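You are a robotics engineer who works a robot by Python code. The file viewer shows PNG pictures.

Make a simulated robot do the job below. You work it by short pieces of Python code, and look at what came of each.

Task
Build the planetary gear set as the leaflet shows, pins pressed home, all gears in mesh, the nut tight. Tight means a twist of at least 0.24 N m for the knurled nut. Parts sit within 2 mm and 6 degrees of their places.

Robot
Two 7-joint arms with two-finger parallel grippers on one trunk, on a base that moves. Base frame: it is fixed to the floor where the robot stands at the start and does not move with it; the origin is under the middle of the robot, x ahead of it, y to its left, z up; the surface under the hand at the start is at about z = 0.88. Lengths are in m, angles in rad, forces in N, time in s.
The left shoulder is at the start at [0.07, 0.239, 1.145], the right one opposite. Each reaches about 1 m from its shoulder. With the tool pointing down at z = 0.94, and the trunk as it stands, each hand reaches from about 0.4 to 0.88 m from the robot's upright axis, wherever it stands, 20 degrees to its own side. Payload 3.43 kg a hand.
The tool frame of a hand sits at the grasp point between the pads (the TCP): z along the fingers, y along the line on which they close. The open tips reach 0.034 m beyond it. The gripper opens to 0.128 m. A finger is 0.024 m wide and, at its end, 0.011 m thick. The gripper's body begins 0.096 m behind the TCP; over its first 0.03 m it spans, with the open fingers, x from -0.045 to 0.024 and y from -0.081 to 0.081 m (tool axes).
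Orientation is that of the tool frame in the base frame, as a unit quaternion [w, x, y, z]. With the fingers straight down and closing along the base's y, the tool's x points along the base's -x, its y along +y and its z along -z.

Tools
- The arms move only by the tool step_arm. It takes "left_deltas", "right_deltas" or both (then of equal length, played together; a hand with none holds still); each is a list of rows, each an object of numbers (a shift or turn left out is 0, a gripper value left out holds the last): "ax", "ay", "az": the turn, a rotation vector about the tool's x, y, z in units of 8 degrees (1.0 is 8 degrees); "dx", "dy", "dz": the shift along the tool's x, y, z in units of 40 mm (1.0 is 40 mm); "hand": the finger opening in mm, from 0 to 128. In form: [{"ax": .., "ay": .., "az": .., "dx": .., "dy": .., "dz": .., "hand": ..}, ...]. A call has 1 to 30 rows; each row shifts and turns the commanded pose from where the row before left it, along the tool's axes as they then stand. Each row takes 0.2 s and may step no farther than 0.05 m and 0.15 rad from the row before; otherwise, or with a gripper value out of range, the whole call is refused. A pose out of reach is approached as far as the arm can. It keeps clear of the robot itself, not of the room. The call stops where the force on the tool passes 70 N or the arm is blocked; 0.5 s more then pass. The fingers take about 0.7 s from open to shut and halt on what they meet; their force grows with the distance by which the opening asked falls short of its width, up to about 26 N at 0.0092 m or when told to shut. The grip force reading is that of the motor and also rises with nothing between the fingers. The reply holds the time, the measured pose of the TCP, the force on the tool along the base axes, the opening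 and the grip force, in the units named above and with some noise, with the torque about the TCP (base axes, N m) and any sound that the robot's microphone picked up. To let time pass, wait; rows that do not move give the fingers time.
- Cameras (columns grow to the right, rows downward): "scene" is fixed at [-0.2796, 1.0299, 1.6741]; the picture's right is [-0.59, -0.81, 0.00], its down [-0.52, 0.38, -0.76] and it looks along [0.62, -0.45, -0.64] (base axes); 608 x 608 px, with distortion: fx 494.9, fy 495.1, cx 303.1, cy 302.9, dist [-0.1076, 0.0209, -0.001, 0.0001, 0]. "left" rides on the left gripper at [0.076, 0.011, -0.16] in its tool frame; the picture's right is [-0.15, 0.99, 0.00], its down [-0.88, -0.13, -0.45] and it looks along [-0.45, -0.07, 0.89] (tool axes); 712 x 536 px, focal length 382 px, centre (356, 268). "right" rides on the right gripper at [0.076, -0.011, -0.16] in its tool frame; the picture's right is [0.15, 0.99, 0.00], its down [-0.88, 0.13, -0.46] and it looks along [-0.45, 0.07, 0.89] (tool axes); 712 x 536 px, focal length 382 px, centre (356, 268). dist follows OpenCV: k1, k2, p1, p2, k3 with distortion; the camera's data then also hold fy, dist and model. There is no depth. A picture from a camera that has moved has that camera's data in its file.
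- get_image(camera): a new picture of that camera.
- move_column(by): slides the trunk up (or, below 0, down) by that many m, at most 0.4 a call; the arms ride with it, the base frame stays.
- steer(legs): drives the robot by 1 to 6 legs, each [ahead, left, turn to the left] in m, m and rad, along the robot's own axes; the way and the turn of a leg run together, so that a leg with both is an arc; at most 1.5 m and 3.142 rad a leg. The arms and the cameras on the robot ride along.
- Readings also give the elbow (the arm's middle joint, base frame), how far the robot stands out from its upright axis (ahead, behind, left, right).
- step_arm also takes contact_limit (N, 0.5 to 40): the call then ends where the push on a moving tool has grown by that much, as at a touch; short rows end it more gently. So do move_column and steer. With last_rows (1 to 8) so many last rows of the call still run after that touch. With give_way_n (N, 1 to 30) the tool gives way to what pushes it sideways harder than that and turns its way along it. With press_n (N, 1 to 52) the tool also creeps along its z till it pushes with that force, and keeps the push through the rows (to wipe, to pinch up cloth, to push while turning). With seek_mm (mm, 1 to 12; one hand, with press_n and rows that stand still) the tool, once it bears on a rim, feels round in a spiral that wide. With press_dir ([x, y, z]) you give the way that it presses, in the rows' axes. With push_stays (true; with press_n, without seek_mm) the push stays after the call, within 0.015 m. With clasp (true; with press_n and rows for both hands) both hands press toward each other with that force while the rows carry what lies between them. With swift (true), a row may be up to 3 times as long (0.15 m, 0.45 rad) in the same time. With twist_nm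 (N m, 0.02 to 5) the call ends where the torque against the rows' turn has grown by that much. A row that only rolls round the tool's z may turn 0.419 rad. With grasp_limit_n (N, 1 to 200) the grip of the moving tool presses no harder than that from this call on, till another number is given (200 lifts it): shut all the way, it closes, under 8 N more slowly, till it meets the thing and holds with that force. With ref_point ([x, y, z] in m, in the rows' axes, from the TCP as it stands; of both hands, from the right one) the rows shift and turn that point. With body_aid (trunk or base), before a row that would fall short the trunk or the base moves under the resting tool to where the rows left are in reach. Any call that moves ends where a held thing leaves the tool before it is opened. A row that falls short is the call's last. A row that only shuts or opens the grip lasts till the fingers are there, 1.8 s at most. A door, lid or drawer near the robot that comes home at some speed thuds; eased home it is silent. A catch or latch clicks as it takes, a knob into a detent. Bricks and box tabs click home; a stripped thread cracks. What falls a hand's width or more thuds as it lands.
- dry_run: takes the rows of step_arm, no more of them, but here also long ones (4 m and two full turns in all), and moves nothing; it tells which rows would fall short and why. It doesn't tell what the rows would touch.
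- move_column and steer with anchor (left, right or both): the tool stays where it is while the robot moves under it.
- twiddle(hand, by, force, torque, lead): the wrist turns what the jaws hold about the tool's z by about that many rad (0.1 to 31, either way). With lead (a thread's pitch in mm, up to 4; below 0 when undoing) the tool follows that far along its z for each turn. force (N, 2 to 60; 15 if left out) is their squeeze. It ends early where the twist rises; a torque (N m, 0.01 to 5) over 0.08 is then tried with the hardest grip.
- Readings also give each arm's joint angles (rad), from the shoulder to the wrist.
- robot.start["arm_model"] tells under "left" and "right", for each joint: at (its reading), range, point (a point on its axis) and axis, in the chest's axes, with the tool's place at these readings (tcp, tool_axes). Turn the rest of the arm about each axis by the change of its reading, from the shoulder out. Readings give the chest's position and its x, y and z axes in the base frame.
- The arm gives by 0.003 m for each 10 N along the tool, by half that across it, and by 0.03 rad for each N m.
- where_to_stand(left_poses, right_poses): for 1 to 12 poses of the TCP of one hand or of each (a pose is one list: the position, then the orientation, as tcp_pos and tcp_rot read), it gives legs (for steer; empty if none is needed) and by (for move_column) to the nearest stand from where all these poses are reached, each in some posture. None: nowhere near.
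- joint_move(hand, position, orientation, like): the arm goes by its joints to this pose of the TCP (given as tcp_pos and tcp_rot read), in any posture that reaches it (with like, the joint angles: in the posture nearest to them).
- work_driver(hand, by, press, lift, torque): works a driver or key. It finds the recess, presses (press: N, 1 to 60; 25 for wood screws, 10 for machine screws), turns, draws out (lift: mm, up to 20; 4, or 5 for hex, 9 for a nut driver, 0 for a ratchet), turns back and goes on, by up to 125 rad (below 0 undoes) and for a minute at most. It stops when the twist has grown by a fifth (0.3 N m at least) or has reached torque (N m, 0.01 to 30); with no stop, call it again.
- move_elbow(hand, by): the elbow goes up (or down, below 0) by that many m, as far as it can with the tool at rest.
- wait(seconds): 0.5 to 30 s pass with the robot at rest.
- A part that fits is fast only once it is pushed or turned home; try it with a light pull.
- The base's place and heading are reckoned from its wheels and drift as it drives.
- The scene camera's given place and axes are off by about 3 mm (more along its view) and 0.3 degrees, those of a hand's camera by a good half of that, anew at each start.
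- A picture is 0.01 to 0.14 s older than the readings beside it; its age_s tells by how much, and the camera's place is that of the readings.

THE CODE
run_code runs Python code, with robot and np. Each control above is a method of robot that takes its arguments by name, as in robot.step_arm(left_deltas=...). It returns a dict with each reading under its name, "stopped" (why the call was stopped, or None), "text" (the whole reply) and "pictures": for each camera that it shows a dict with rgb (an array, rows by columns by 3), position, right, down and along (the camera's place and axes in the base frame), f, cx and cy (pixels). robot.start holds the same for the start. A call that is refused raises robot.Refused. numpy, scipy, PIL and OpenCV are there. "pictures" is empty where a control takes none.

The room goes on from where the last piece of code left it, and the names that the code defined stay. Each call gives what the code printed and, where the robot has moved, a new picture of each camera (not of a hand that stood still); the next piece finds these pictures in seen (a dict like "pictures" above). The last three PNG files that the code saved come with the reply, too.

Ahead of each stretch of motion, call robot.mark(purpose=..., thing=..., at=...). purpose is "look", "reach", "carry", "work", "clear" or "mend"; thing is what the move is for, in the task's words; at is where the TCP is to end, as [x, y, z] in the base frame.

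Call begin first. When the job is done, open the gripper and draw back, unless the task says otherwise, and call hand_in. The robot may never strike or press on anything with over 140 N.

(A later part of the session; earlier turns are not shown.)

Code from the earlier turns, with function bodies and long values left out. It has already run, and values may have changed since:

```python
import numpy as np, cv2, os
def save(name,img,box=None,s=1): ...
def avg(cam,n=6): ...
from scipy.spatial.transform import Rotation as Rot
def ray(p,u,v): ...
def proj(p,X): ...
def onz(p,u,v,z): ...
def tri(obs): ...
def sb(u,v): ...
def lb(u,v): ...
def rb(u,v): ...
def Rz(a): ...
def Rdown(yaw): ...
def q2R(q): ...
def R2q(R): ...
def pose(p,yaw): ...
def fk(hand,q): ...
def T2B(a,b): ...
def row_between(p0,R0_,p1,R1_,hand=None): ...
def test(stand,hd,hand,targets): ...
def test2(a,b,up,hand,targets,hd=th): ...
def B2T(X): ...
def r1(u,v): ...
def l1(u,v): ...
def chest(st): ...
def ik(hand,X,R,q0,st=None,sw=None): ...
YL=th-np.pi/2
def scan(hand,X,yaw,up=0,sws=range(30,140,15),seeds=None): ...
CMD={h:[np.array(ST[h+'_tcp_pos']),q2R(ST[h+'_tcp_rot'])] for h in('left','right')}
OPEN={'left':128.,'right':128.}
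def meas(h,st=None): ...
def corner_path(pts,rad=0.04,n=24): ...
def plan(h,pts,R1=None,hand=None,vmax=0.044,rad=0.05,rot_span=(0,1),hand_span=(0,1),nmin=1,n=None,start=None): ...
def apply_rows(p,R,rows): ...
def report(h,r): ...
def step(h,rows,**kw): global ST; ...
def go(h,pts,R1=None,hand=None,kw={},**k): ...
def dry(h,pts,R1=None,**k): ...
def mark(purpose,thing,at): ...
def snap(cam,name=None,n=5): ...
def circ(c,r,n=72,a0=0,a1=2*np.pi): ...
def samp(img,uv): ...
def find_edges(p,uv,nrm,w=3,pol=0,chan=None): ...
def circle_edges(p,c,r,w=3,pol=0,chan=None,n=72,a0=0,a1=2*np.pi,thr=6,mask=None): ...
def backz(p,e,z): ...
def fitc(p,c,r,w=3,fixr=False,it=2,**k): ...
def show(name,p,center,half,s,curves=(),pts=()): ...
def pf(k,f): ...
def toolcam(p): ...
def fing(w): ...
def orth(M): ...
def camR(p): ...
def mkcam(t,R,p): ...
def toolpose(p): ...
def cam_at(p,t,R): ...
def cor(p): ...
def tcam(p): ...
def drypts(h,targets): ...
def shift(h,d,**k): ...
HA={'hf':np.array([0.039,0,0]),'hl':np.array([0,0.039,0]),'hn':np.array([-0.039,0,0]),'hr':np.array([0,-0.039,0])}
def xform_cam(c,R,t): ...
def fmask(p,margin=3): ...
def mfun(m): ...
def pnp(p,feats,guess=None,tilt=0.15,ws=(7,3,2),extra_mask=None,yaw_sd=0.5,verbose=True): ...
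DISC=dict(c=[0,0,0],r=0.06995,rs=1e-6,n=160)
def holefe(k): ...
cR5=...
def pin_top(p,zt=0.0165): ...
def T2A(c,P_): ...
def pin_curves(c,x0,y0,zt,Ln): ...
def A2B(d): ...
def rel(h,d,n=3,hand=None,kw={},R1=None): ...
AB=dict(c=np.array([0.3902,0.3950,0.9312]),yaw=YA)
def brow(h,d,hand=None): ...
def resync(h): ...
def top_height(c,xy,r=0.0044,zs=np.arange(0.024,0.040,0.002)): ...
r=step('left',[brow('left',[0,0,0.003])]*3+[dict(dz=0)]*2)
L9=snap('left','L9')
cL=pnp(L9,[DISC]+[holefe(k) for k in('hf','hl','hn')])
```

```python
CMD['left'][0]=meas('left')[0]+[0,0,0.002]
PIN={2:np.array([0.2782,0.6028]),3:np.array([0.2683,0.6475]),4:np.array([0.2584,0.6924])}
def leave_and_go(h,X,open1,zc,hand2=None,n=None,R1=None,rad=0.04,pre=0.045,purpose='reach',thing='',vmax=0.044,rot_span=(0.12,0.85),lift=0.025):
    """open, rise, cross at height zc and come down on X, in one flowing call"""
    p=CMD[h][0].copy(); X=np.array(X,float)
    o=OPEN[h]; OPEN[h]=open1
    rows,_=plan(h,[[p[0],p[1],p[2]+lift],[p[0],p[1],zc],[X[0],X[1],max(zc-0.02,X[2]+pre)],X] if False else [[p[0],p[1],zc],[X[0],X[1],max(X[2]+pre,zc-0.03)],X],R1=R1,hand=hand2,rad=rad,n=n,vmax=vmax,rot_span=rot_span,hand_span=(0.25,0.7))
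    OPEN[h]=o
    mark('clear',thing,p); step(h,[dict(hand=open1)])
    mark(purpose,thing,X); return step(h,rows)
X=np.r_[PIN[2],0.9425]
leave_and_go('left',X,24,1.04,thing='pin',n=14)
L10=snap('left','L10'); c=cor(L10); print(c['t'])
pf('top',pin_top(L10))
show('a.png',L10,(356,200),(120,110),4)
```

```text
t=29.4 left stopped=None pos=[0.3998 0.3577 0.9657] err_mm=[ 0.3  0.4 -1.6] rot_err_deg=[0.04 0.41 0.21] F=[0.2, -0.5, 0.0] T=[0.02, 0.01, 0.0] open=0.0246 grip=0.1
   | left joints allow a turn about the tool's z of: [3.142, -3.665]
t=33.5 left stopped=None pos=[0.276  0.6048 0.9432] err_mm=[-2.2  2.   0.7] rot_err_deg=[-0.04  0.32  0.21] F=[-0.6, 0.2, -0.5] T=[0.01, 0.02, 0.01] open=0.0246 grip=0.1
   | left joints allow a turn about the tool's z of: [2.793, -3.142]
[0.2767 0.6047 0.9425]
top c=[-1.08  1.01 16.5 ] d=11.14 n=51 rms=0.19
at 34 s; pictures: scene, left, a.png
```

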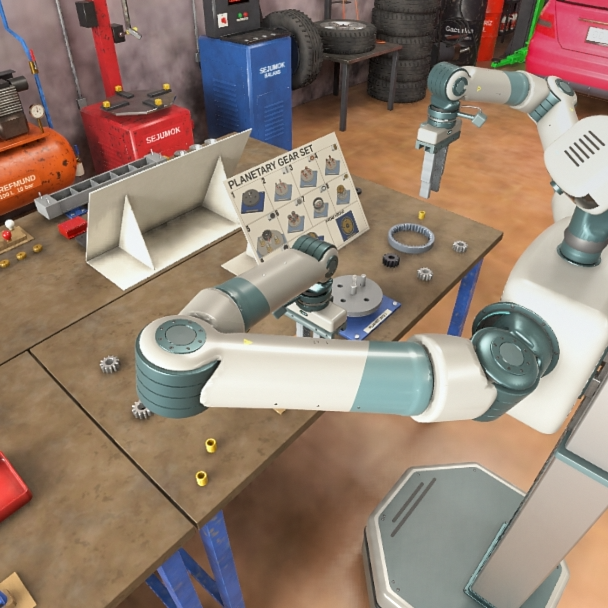

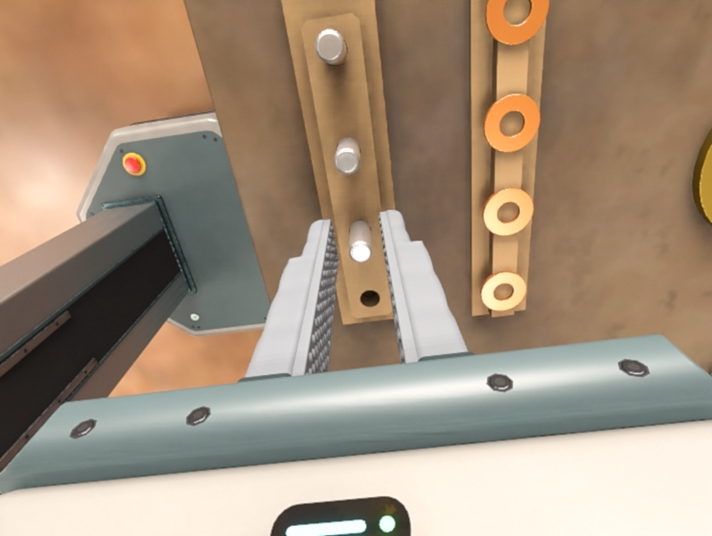

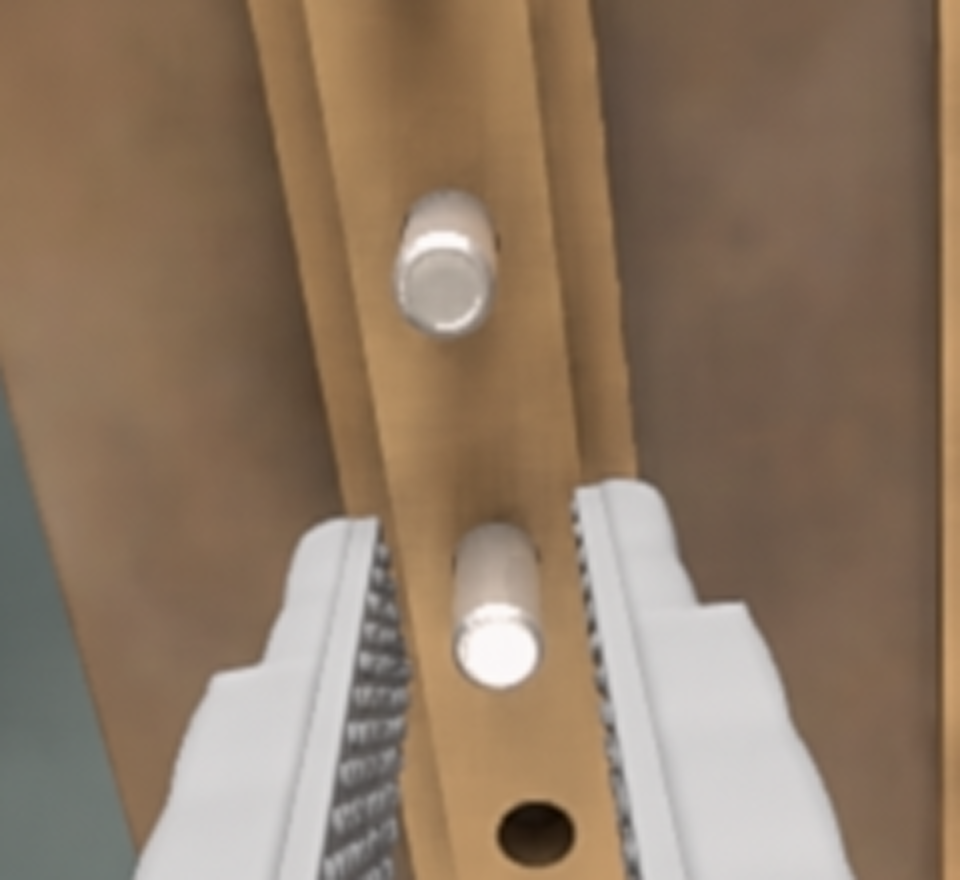

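```python
def scan_circle(c,cen,r,rng=0.004,stepm=0.00025,pol=-1,chan=None,n=36,mask=None):
    img=c['rgb'].astype(np.float32); g=img.mean(2,keepdims=True) if chan is None else (img@np.array(chan,np.float32))[...,None]
    best=(-1e9,None)
    ring_i=circ([0,0,0],r-0.0005,n); ring_o=circ([0,0,0],r+0.0005,n)
    for dx in np.arange(-rng,rng+1e-6,stepm):
        for dy in np.arange(-rng,rng+1e-6,stepm):
            cc=np.array(cen,float)+[dx,dy,0]
            ui,uo=proj(c,ring_i+cc),proj(c,ring_o+cc)
            d=(samp(g,uo)-samp(g,ui))[:,0]; d=np.abs(d) if pol==0 else pol*d
            if mask is not None: d=d*(mask(ui)&mask(uo))
            s=np.sqrt(np.clip(d,0,None)).sum()
            if s>best[0]: best=(s,cc)
    return best[1]
def pin_top(p,zt=0.0168):
    tc=tcam(p); cc=scan_circle(tc,[-0.001,0,zt],0.0044,stepm=0.0004); return fitc(tc,cc,0.0044,w=1.5,pol=-1,it=1)
f=pin_top(L10); pf('top',f)
CMD['left'][1]=Rot.from_rotvec(np.radians([0.1,0.25,0.2])).as_matrix()@CMD['left'][1]
def grip_pin(f):
    mark('reach','pin',CMD['left'][0])
    return step('left',[dict(dx=float(np.clip((f['c'][0]+0.0007)*0.7,-0.002,0.002))/0.04,dy=float(f['c'][1]-0.0001)/0.04,hand=17),dict(hand=0)])
def A2Bp(a): return AB['c']+Rz(AB['yaw'])@np.array(a,float)
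def carry_pin(k,zc):
    p=CMD['left'][0].copy(); X=A2Bp(HA[k]+[0,0.0008,0.0618+0.007])
    CMD['left'][0]=0.5*(p+meas('left')[0]); p=CMD['left'][0].copy()
    mark('carry','pin',X)
    go('left',[[p[0],p[1],0.965],[p[0]+0.003,p[1]-0.006,zc],[X[0],X[1],zc],X],R1=Rdown(YL),rad=0.035,n=13,rot_span=(0.2,0.8))
def pin_offset(k,free,name):
    p=snap('left',name); p['open']=0.0106
    c=pnp(p,[DISC]+[holefe(j) for j in free]); f=pin_top(p); pf('top',f)
    b=T2A(c,[f['c'][0],f['c'][1],0.0618])[0]; print('pin bottom in A',np.round(b*1e3,2),'off',np.round((b-HA[k])*1e3,2))
    cv=pin_curves(c,f['c'][0],f['c'][1],0.0168,0.045)
    show('a.png',c,(358,228),(30,40),12,cv+[circ(HA[k],0.0068)])
    R_=snap('right'); cR5['rgb']=R_['rgb']; show('b.png',cR5,HA[k]+[0,0,0.015],(40,35),12,cv+[circ(HA[k],0.0068)])
    return c,b-HA[k]
r=grip_pin(f)
if 0.008<r['left_opening']<0.014:
    carry_pin('hn',1.035)
    cL,off=pin_offset('hn',('hf','hl'),'L11')
```

```text
top c=[-2.52  0.86 16.8 ] d=9.21 n=63 rms=0.20
t=34.2 left stopped=None pos=[0.278  0.6045 0.9432] err_mm=[-1.22  2.78  0.71] rot_err_deg=[-0.15  0.23  0.01] F=[-1.8, 2.0, 0.5] T=[0.08, 0.03, -0.01] open=0.0106 grip=26.0
   | left joints allow a turn about the tool's z of: [2.793, -3.142]
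t=38.1 left stopped=None pos=[0.3516 0.3885 1.0005] err_mm=[-0.34  1.09  0.5 ] rot_err_deg=[ 0.02 -0.16 -0.2 ] F=[1.0, 0.6, -0.1] T=[-0.02, -0.01, 0.02] open=0.0106 grip=25.7
   | left joints allow a turn about the tool's z of: [3.142, -3.665]
carrier at [390.32 395.75 931.73] yaw 12.52 tilt [-0.1  -0.04] | tool in A [-39.22   0.9   69.17]
   [(120, 0.17, np.float64(139.9)), (48, 0.26, np.float64(12.51)), (48, 0.27, np.float64(12.76))]
top c=[-2.62  0.09 16.8 ] d=8.77 n=72 rms=0.16
pin bottom in A [-38.9   -1.62   7.36] off [ 0.1  -1.62  7.36]
at 38 s; pictures: scene, left, a.png, b.png
```

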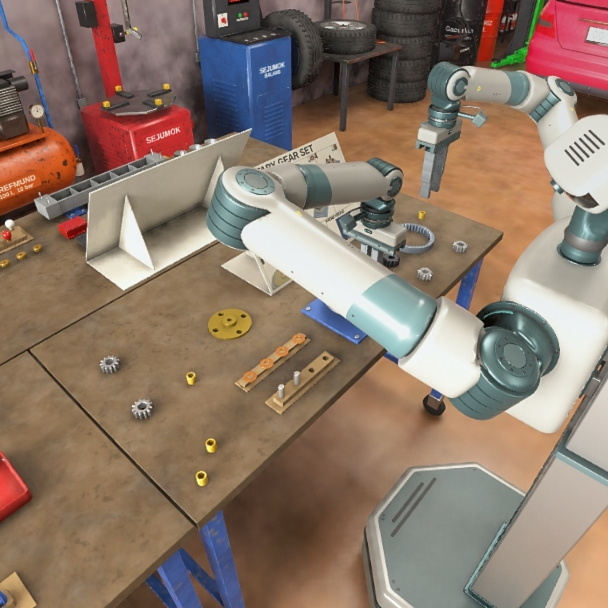

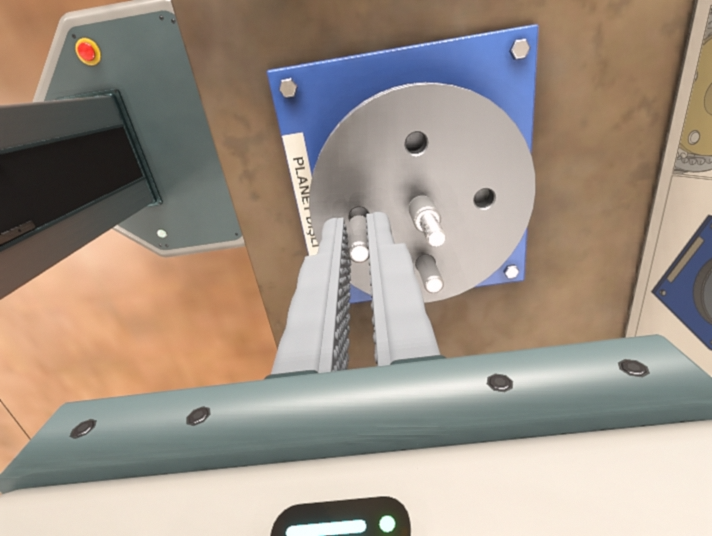

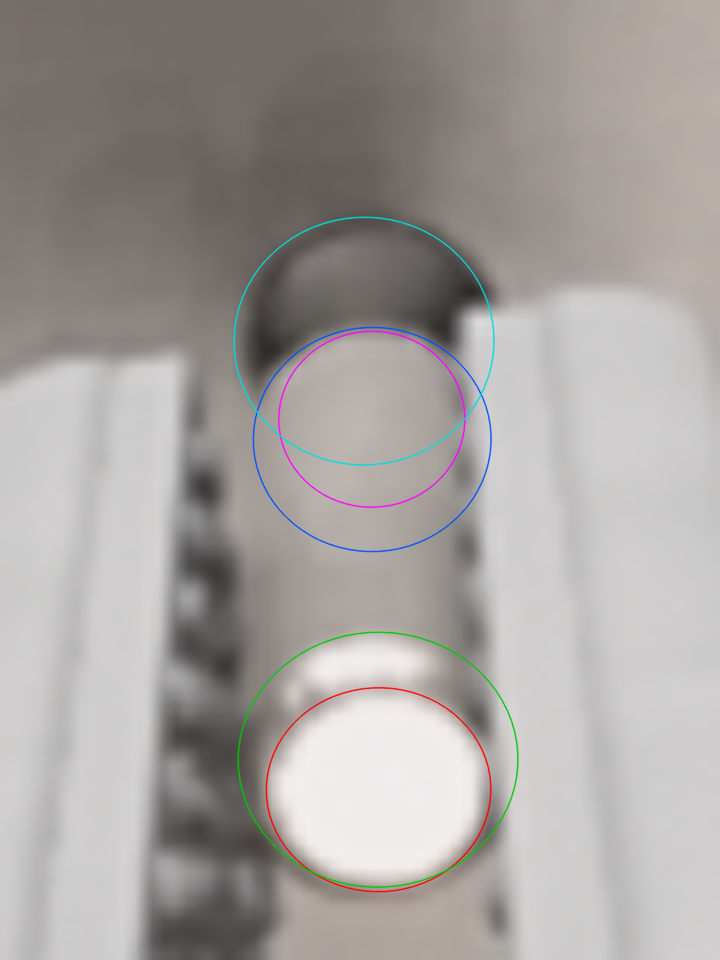

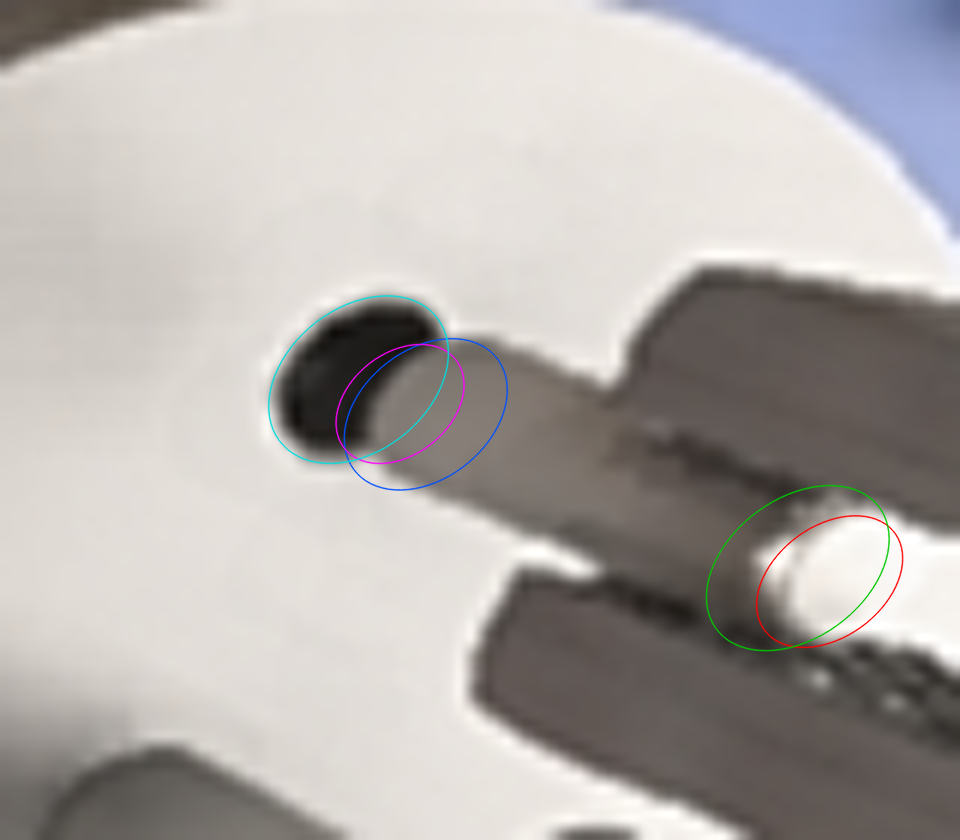

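```python
def feed_pin(corr,height):
    mark('carry','pin',CMD['left'][0]+[0,0,-height-0.009])
    n1=2; rows=[brow('left',A2B([corr[0]/n1,corr[1]/n1,-(height-0.002)/n1]))]*n1+[brow('left',[0,0,-0.002])]*9
    z0=meas('left')[0][2]
    r=step('left',rows,contact_limit=7); resync('left')
    print('sank',(z0-meas('left')[0][2]-height)*1e3,'mm into the hole'); return z0-meas('left')[0][2]-height
def press_pin(depth=0.0145):
    mark('work','pin',CMD['left'][0]+[0,0,-0.004])
    r=step('left',[brow('left',[0,0,-depth/5])]*5+[dict(dz=0)]*1)
    return r
def pull_pin(r):
    up=r['left_wrist_force'][2]/2400+0.0022
    mark('work','pin',meas('left')[0])
    r=step('left',[brow('left',[0,0,up/3])]*3+[dict(dz=0)]*2); CMD['left'][0]=meas('left')[0]+[0,0,0.002]
    return r
d=feed_pin([0.0003,0.0007],0.0102)
if d>0.006:
    r=press_pin()
    L12=snap('left','L12'); L12['open']=0.0106
    cL=pnp(L12,[DISC]+[holefe(k) for k in('hf','hl')]); print(top_height(cL,HA['hn']),top_height(cL,HA['hr']))
```

```text
t=40.5 left stopped=stopped in row 10 (left hand): the force on the tool changed by as much as was asked; the commanded pose now lies on the row's line, as far along as the tool got pos=[0.3507 0.3898 0.9835] err_mm=[-1.38  1.65  9.7 ] rot_err_deg=[ 0.09 -0.07 -0.36] F=[-0.7, 0.3, -1.5] T=[0.02, 0.04, -0.01] open=0.0106 grip=26.1
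   | left joints allow a turn about the tool's z of: [3.142, -3.665]
   | stopped in row 10 (left hand): the force on the tool changed by as much as was asked; the commanded pose now lies on the row's line, as far along as the tool got
sank 6.799999999999903 mm into the hole
t=42.0 left stopped=None pos=[0.3526 0.389  0.9758] err_mm=[ 1.9 -0.8  6.8] rot_err_deg=[ 0.11 -0.23 -0.36] F=[-2.8, 1.5, 15.8] T=[-0.01, 0.1, 0.01] open=0.0107 grip=25.8
   | left joints allow a turn about the tool's z of: [3.142, -3.665]
   | heard: snap
carrier at [390.26 395.14 931.29] yaw 12.52 tilt [-0.12 -0.07] | tool in A [-38.65   1.24  44.51]
   [(119, 0.18, np.float64(139.9)), (48, 0.15, np.float64(12.51)), (48, 0.26, np.float64(12.72))]
(array([-38.35,  -0.08,  32.36]), np.float64(8.38), 70) (array([  0.55, -38.86,  30.53]), np.float64(9.04), 69)
at 42 s; pictures: scene, left
```

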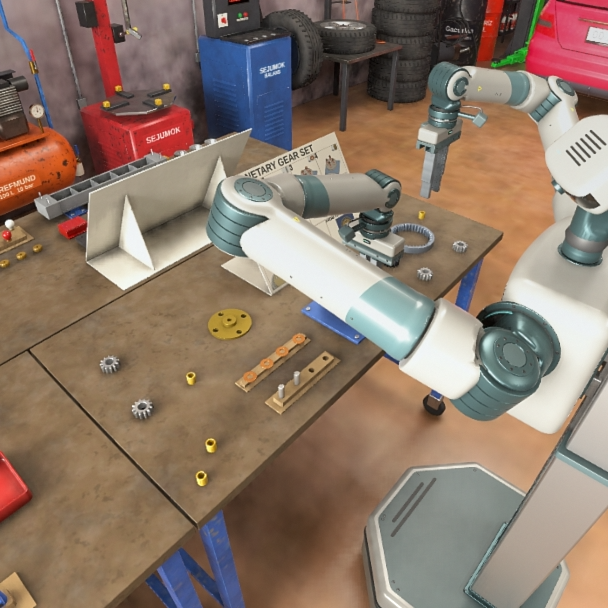

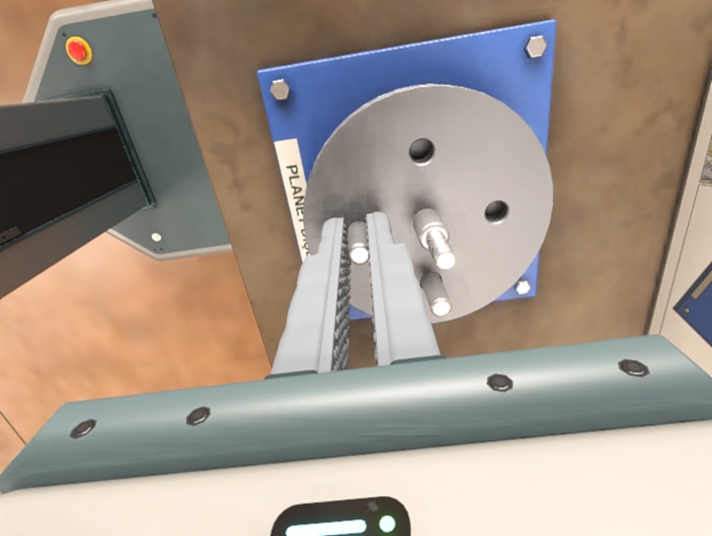

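```python
r=pull_pin(r)
R12=snap('right','R12'); cR5['rgb']=R12['rgb']
cv=[circ(HA[k]+[0,0,z],r_) for k in('hn','hr') for z,r_ in((0.031,0.0045),(0.028,0.006))]
show('b.png',cR5,[-0.02,-0.02,0.02],(60,55),10,cv)
L13=snap('left','L13'); L13['open']=0.0106
cL=pnp(L13,[DISC]+[holefe(k) for k in('hf','hl')]); print(top_height(cL,HA['hn']),top_height(cL,HA['hr']))
```

```text
t=43.0 left stopped=None pos=[0.3526 0.3891 0.9758] err_mm=[ 1.9  -0.7  -1.98] rot_err_deg=[ 0.04 -0.32 -0.36] F=[0.8, -2.0, -5.3] T=[-0.1, -0.02, -0.03] open=0.0106 grip=26.0
   | left joints allow a turn about the tool's z of: [3.142, -3.665]
carrier at [390.32 395.2  931.5 ] yaw 12.54 tilt [-0.11 -0.07] | tool in A [-38.67   1.32  44.33]
   [(120, 0.17, np.float64(139.9)), (48, 0.11, np.float64(12.59)), (48, 0.2, np.float64(12.72))]
(array([-38.4 ,  -0.07,  32.19]), np.float64(8.29), 71) (array([  0.52, -38.87,  30.41]), np.float64(9.1), 69)
at 43 s; pictures: scene, b.png
```

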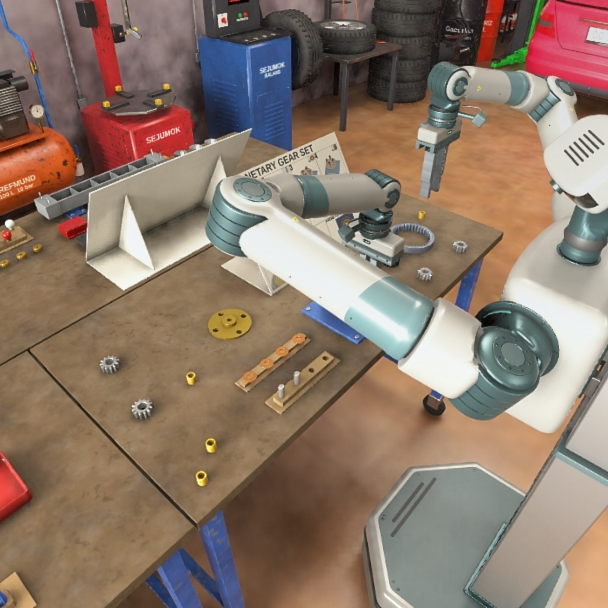

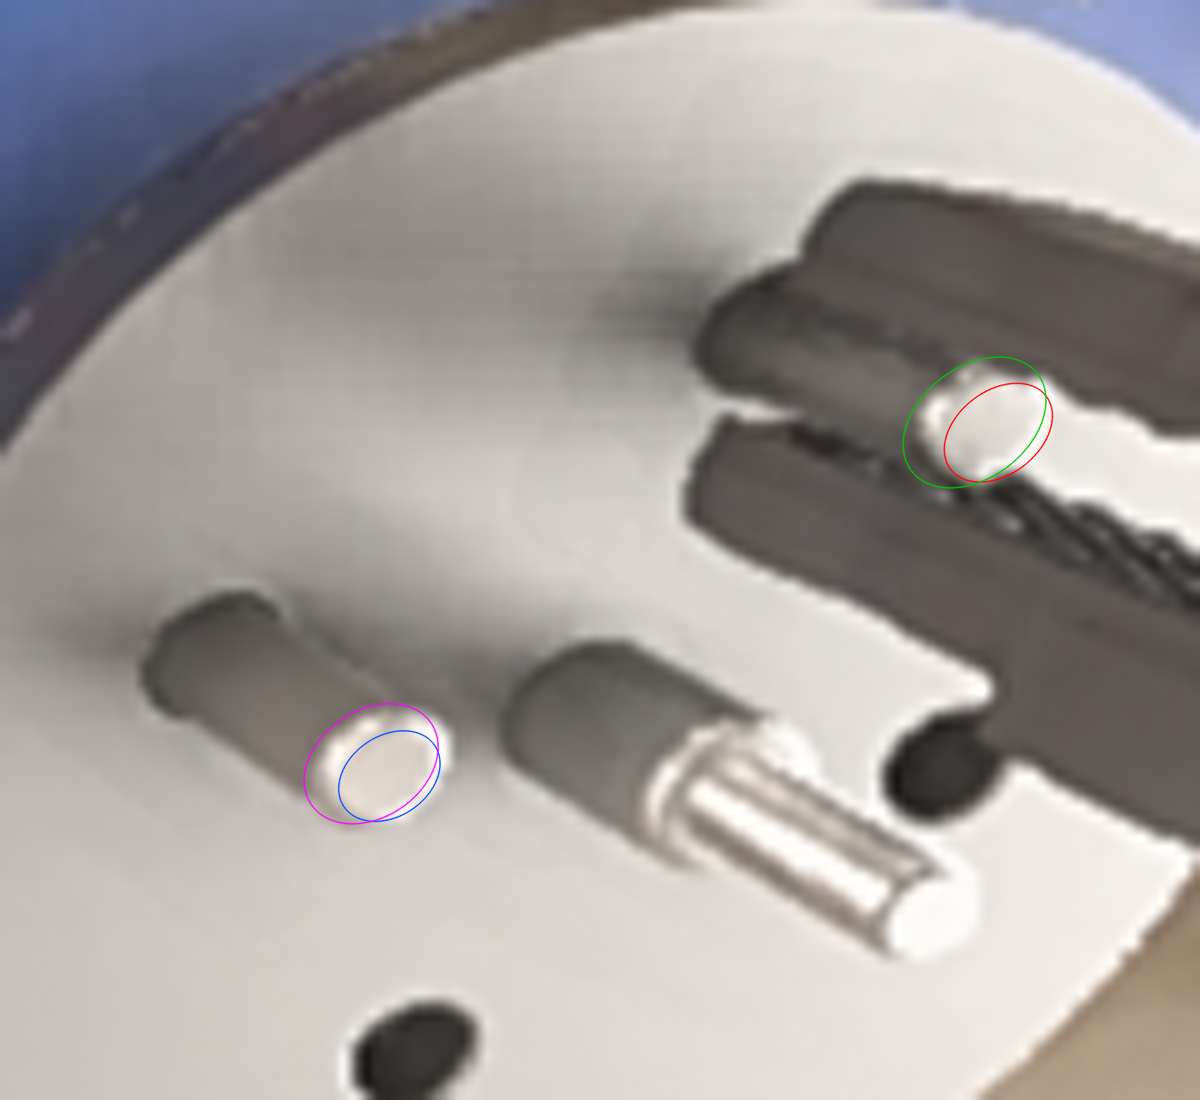

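```python
def fetch_pin(i,k,free,nm):
    X=np.r_[PIN[i]+[0.0005,-0.0005],0.9435]
    leave_and_go('left',X,24,1.04,thing='pin',n=14,R1=Rdown(YL))
    p=snap('left',nm+'g'); f=pin_top(p); pf('top',f); print(cor(p)['t'])
    if np.abs(f['c'][:2]).max()>0.0045: return
    r=grip_pin(f)
    if 0.008<r['left_opening']<0.014:
        carry_pin(k,1.035)
        return pin_offset(k,free,nm)
cL,off=fetch_pin(3,'hf',('hl',),'L14')
```

```text
t=44.5 left stopped=None pos=[0.351  0.3901 0.9768] err_mm=[-1.6  1.  -1. ] rot_err_deg=[ 0.04 -0.32 -0.36] F=[0.3, 0.3, 0.2] T=[-0.02, -0.02, 0.0] open=0.0243 grip=0.0
   | left joints allow a turn about the tool's z of: [3.142, -3.665]
t=48.2 left stopped=None pos=[0.2678 0.6485 0.9439] err_mm=[-1.   1.5  0.4] rot_err_deg=[ 0.04 -0.32 -0.36] F=[-0.1, 1.3, -0.1] T=[-0.02, -0.01, -0.01] open=0.0243 grip=0.2
   | left joints allow a turn about the tool's z of: [2.793, -3.142]
top c=[ 0.22  0.02 16.8 ] d=8.95 n=64 rms=0.18
[0.2681 0.6477 0.944 ]
t=49.2 left stopped=None pos=[0.268  0.6476 0.9435] err_mm=[-0.58 -0.01  0.  ] rot_err_deg=[-0.14 -0.18 -0.36] F=[-0.4, -0.5, 0.0] T=[0.0, 0.0, -0.02] open=0.0104 grip=26.0
   | left joints allow a turn about the tool's z of: [2.793, -3.142]
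t=53.0 left stopped=None pos=[0.4277 0.4028 1.0002] err_mm=[-0.42 -1.36  0.2 ] rot_err_deg=[-0.05 -0.25 -0.36] F=[-0.4, 0.1, -0.5] T=[0.0, -0.01, -0.02] open=0.0104 grip=26.1
   | left joints allow a turn about the tool's z of: [2.967, -3.665]
carrier at [390.51 395.11 931.8 ] yaw 12.62 tilt [-0.11  0.05] | tool in A [37.59 -0.83 67.9 ]
   [(116, 0.19, np.float64(139.9)), (48, 0.2, np.float64(12.54))]
top c=[ 0.98  0.15 16.8 ] d=8.69 n=63 rms=0.16
pin bottom in A [38.    0.13  6.11] off [-1.    0.13  6.11]
at 53 s; pictures: scene, left, a.png, b.png
```

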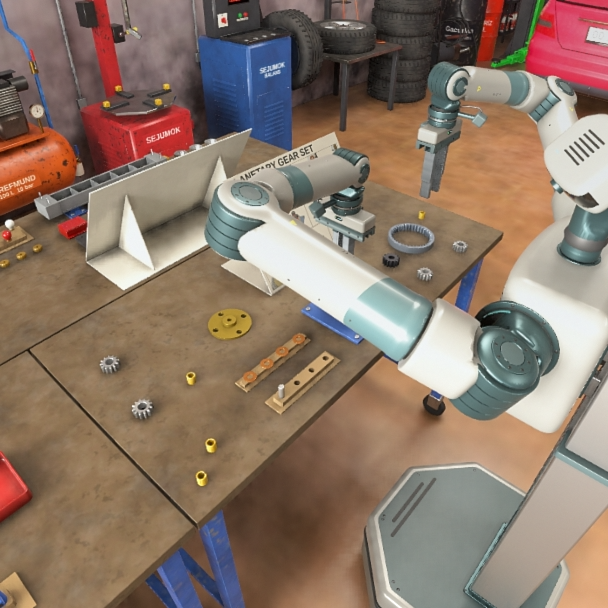

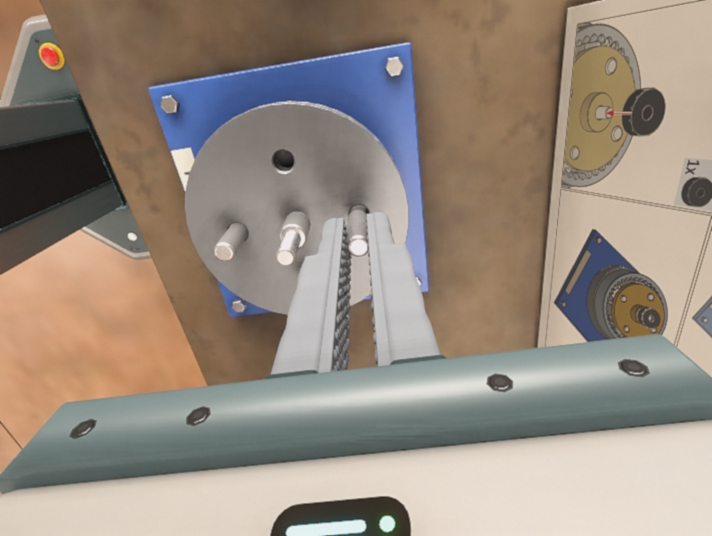

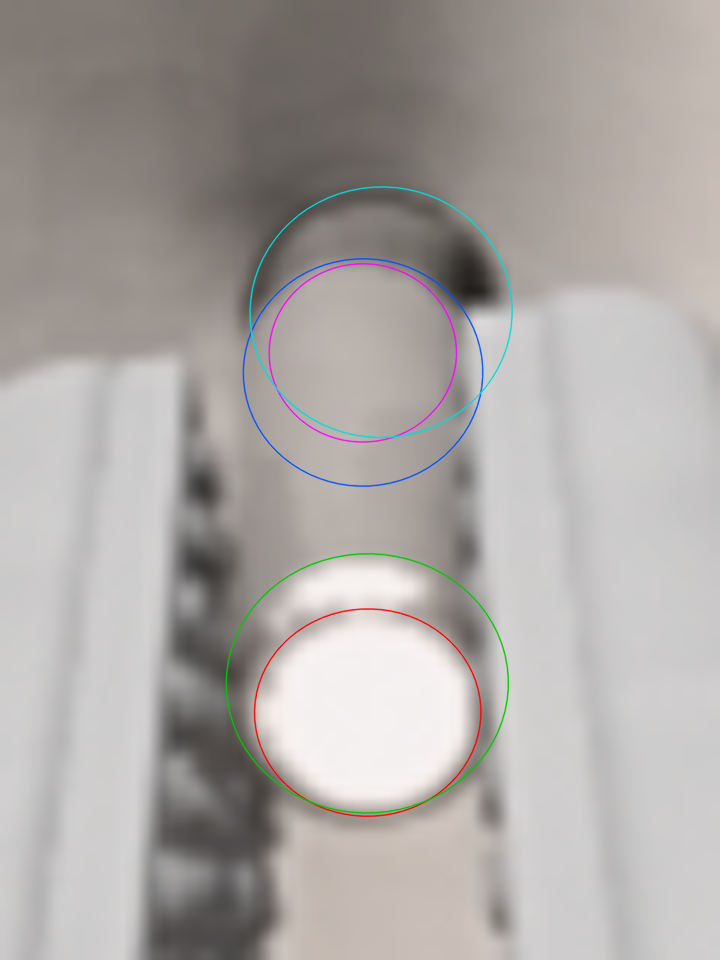

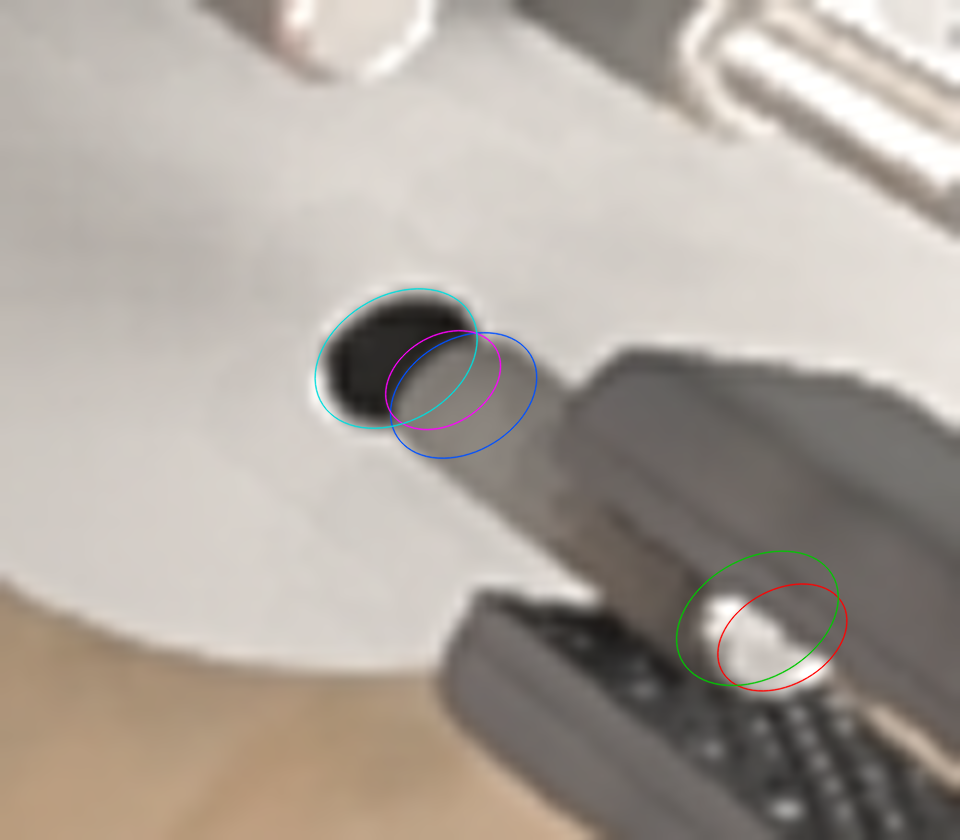

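```python
d=feed_pin([0.0006,-0.0006],0.0078)
if d>0.005:
    r=press_pin()
    if 'snap' in r['text']: r=pull_pin(r)
    R_=snap('right'); cR5['rgb']=R_['rgb']
    cv=[circ(HA[k]+[0,0,z],r_) for k in('hn','hr','hf') for z,r_ in((0.031,0.0045),(0.028,0.006))]
    show('b.png',cR5,[0,-0.01,0.02],(65,65),8,cv)
```

```text
t=55.6 left stopped=stopped in row 10 (left hand): the force on the tool changed by as much as was asked; the commanded pose now lies on the row's line, as far along as the tool got pos=[0.4291 0.4032 0.9831] err_mm=[ 0.27 -0.5   6.9 ] rot_err_deg=[-0.07 -0.09 -0.36] F=[-0.8, 0.3, -0.8] T=[-0.01, 0.02, 0.0] open=0.0104 grip=26.0
   | left joints allow a turn about the tool's z of: [2.967, -3.665]
   | stopped in row 10 (left hand): the force on the tool changed by as much as was asked; the commanded pose now lies on the row's line, as far along as the tool got
sank 9.300000000000004 mm into the hole
t=57.2 left stopped=None pos=[0.4279 0.4031 0.9785] err_mm=[-1.2 -0.1  9.9] rot_err_deg=[-0.11 -0.5  -0.36] F=[-0.9, 0.3, 16.6] T=[0.0, 0.02, -0.01] open=0.0105 grip=25.9
   | left joints allow a turn about the tool's z of: [2.967, -3.665]
   | heard: snap
t=58.3 left stopped=None pos=[0.4281 0.4031 0.9782] err_mm=[-1.   -0.1   0.48] rot_err_deg=[-0.07 -0.09 -0.36] F=[0.0, -2.5, -6.7] T=[-0.09, -0.02, 0.0] open=0.0104 grip=26.2
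   | left joints allow a turn about the tool's z of: [2.967, -3.665]
at 58 s; pictures: scene, left, b.png
```

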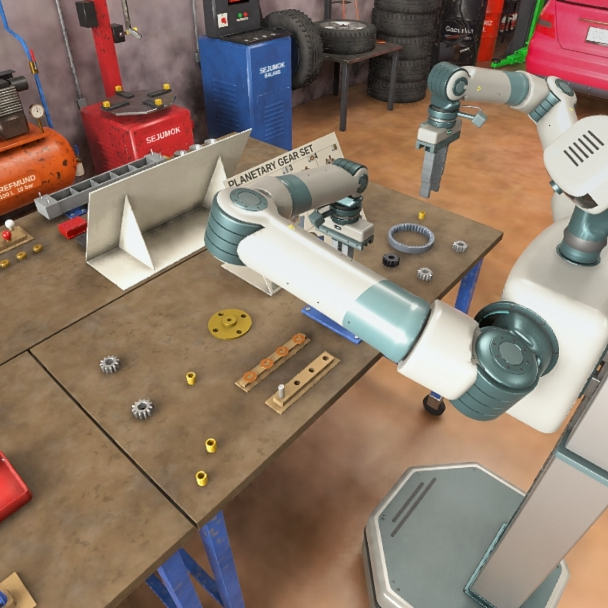

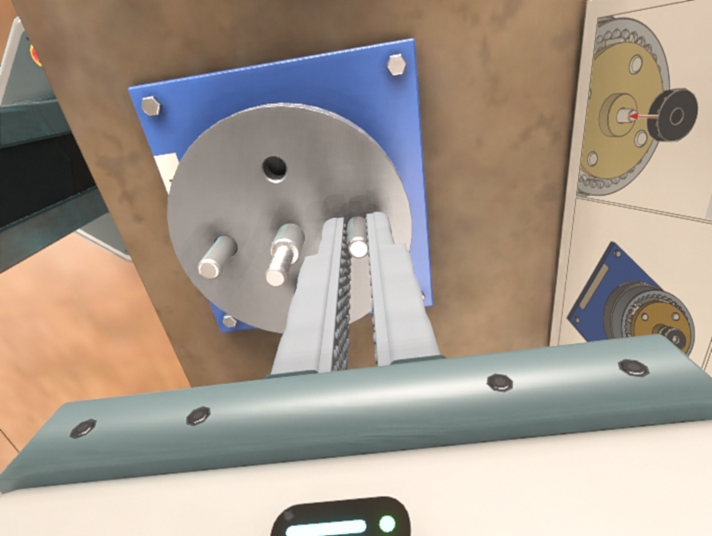

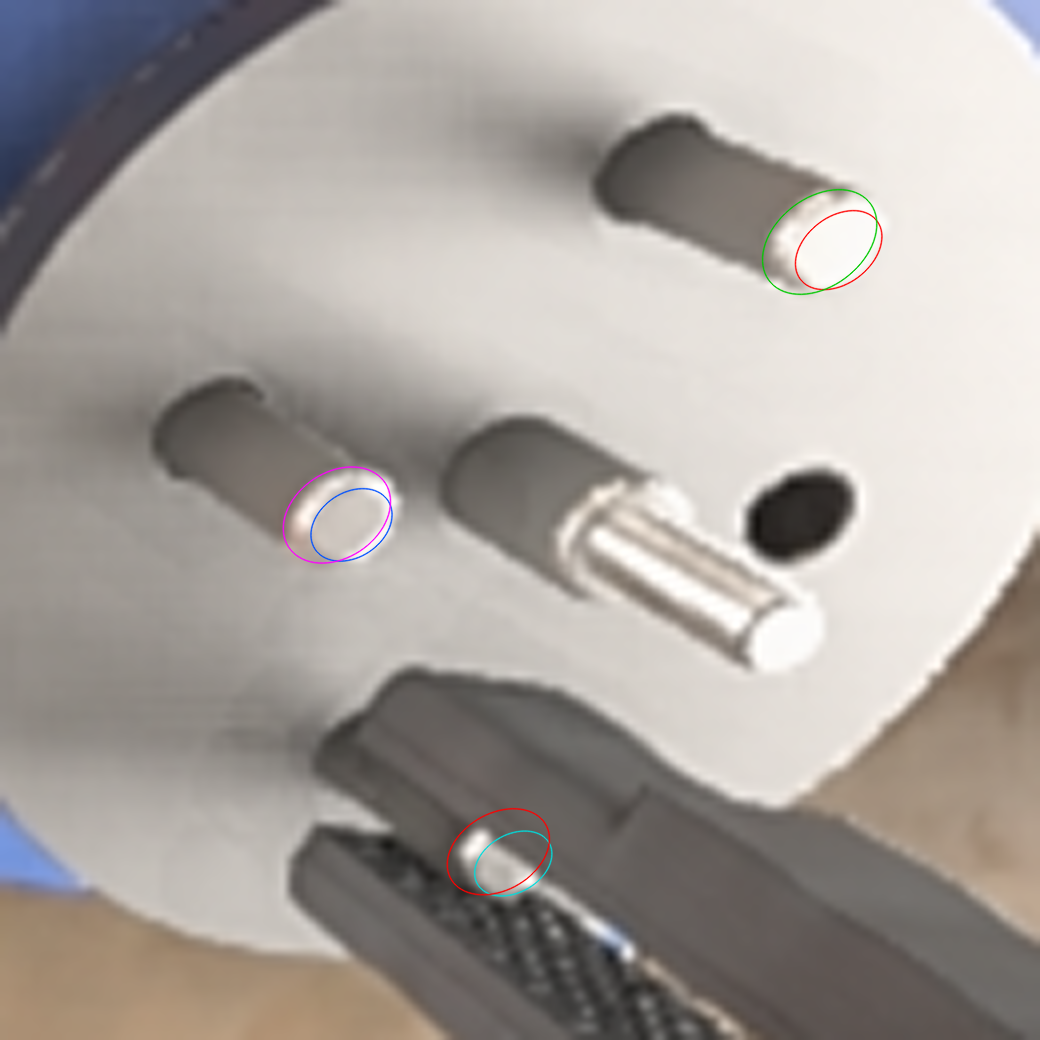

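```python
AB['yaw']=np.radians(12.5)
def topfe(k): return dict(c=HA[k]+[0,0,0.031],r=0.0045,pol=-1,wt=0.5,rs=0.0004,w=3,n=32)
_holefe=holefe
def holefe(k): return topfe(k[1:]) if k[0]=='^' else _holefe(k)
cL,off=fetch_pin(4,'hl',('^hn','^hf','^hr'),'L15')
```

```text
t=60.1 left stopped=None pos=[0.4285 0.4036 0.9772] err_mm=[ 0.4  0.5 -3. ] rot_err_deg=[-0.07 -0.09 -0.36] F=[0.0, -0.5, -0.6] T=[-0.02, 0.03, 0.0] open=0.0238 grip=0.0
   | left joints allow a turn about the tool's z of: [2.967, -3.665]
t=64.2 left stopped=None pos=[0.2615 0.694  0.9412] err_mm=[ 2.6  2.1 -2.3] rot_err_deg=[-0.23 -0.11 -0.36] F=[0.1, 0.9, -0.3] T=[0.02, -0.01, 0.01] open=0.0238 grip=0.0
   | left joints allow a turn about the tool's z of: [2.618, -3.316]
top c=[-0.67 -3.09 16.8 ] d=9.05 n=65 rms=0.20
[0.2617 0.6933 0.9412]
t=64.9 left stopped=None pos=[0.2587 0.6928 0.9425] err_mm=[ 2.91  1.58 -1.  ] rot_err_deg=[-0.32 -0.04 -0.36] F=[-0.8, -0.4, 0.4] T=[0.0, 0.01, -0.01] open=0.0106 grip=25.9
   | left joints allow a turn about the tool's z of: [2.618, -3.316]
t=68.4 left stopped=None pos=[0.3822 0.4335 0.9992] err_mm=[ 0.61 -0.36 -0.8 ] rot_err_deg=[-0.07 -0.09 -0.36] F=[-0.2, -0.5, -0.1] T=[-0.02, -0.05, -0.03] open=0.0106 grip=26.1
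   | left joints allow a turn about the tool's z of: [3.142, -3.665]
carrier at [390.15 398.94 932.13] yaw 12.57 tilt [-0.05 -0.01] | tool in A [-1.42 35.31 67.8 ]
   [(74, 0.27, np.float64(139.9)), (12, 0.34, np.float64(9.17))]
top c=[-0.48  0.03 16.8 ] d=8.87 n=65 rms=0.14
pin bottom in A [-1.35 34.67  6.  ] off [-1.35 -4.33  6.  ]
at 68 s; pictures: scene, left, a.png, b.png
```

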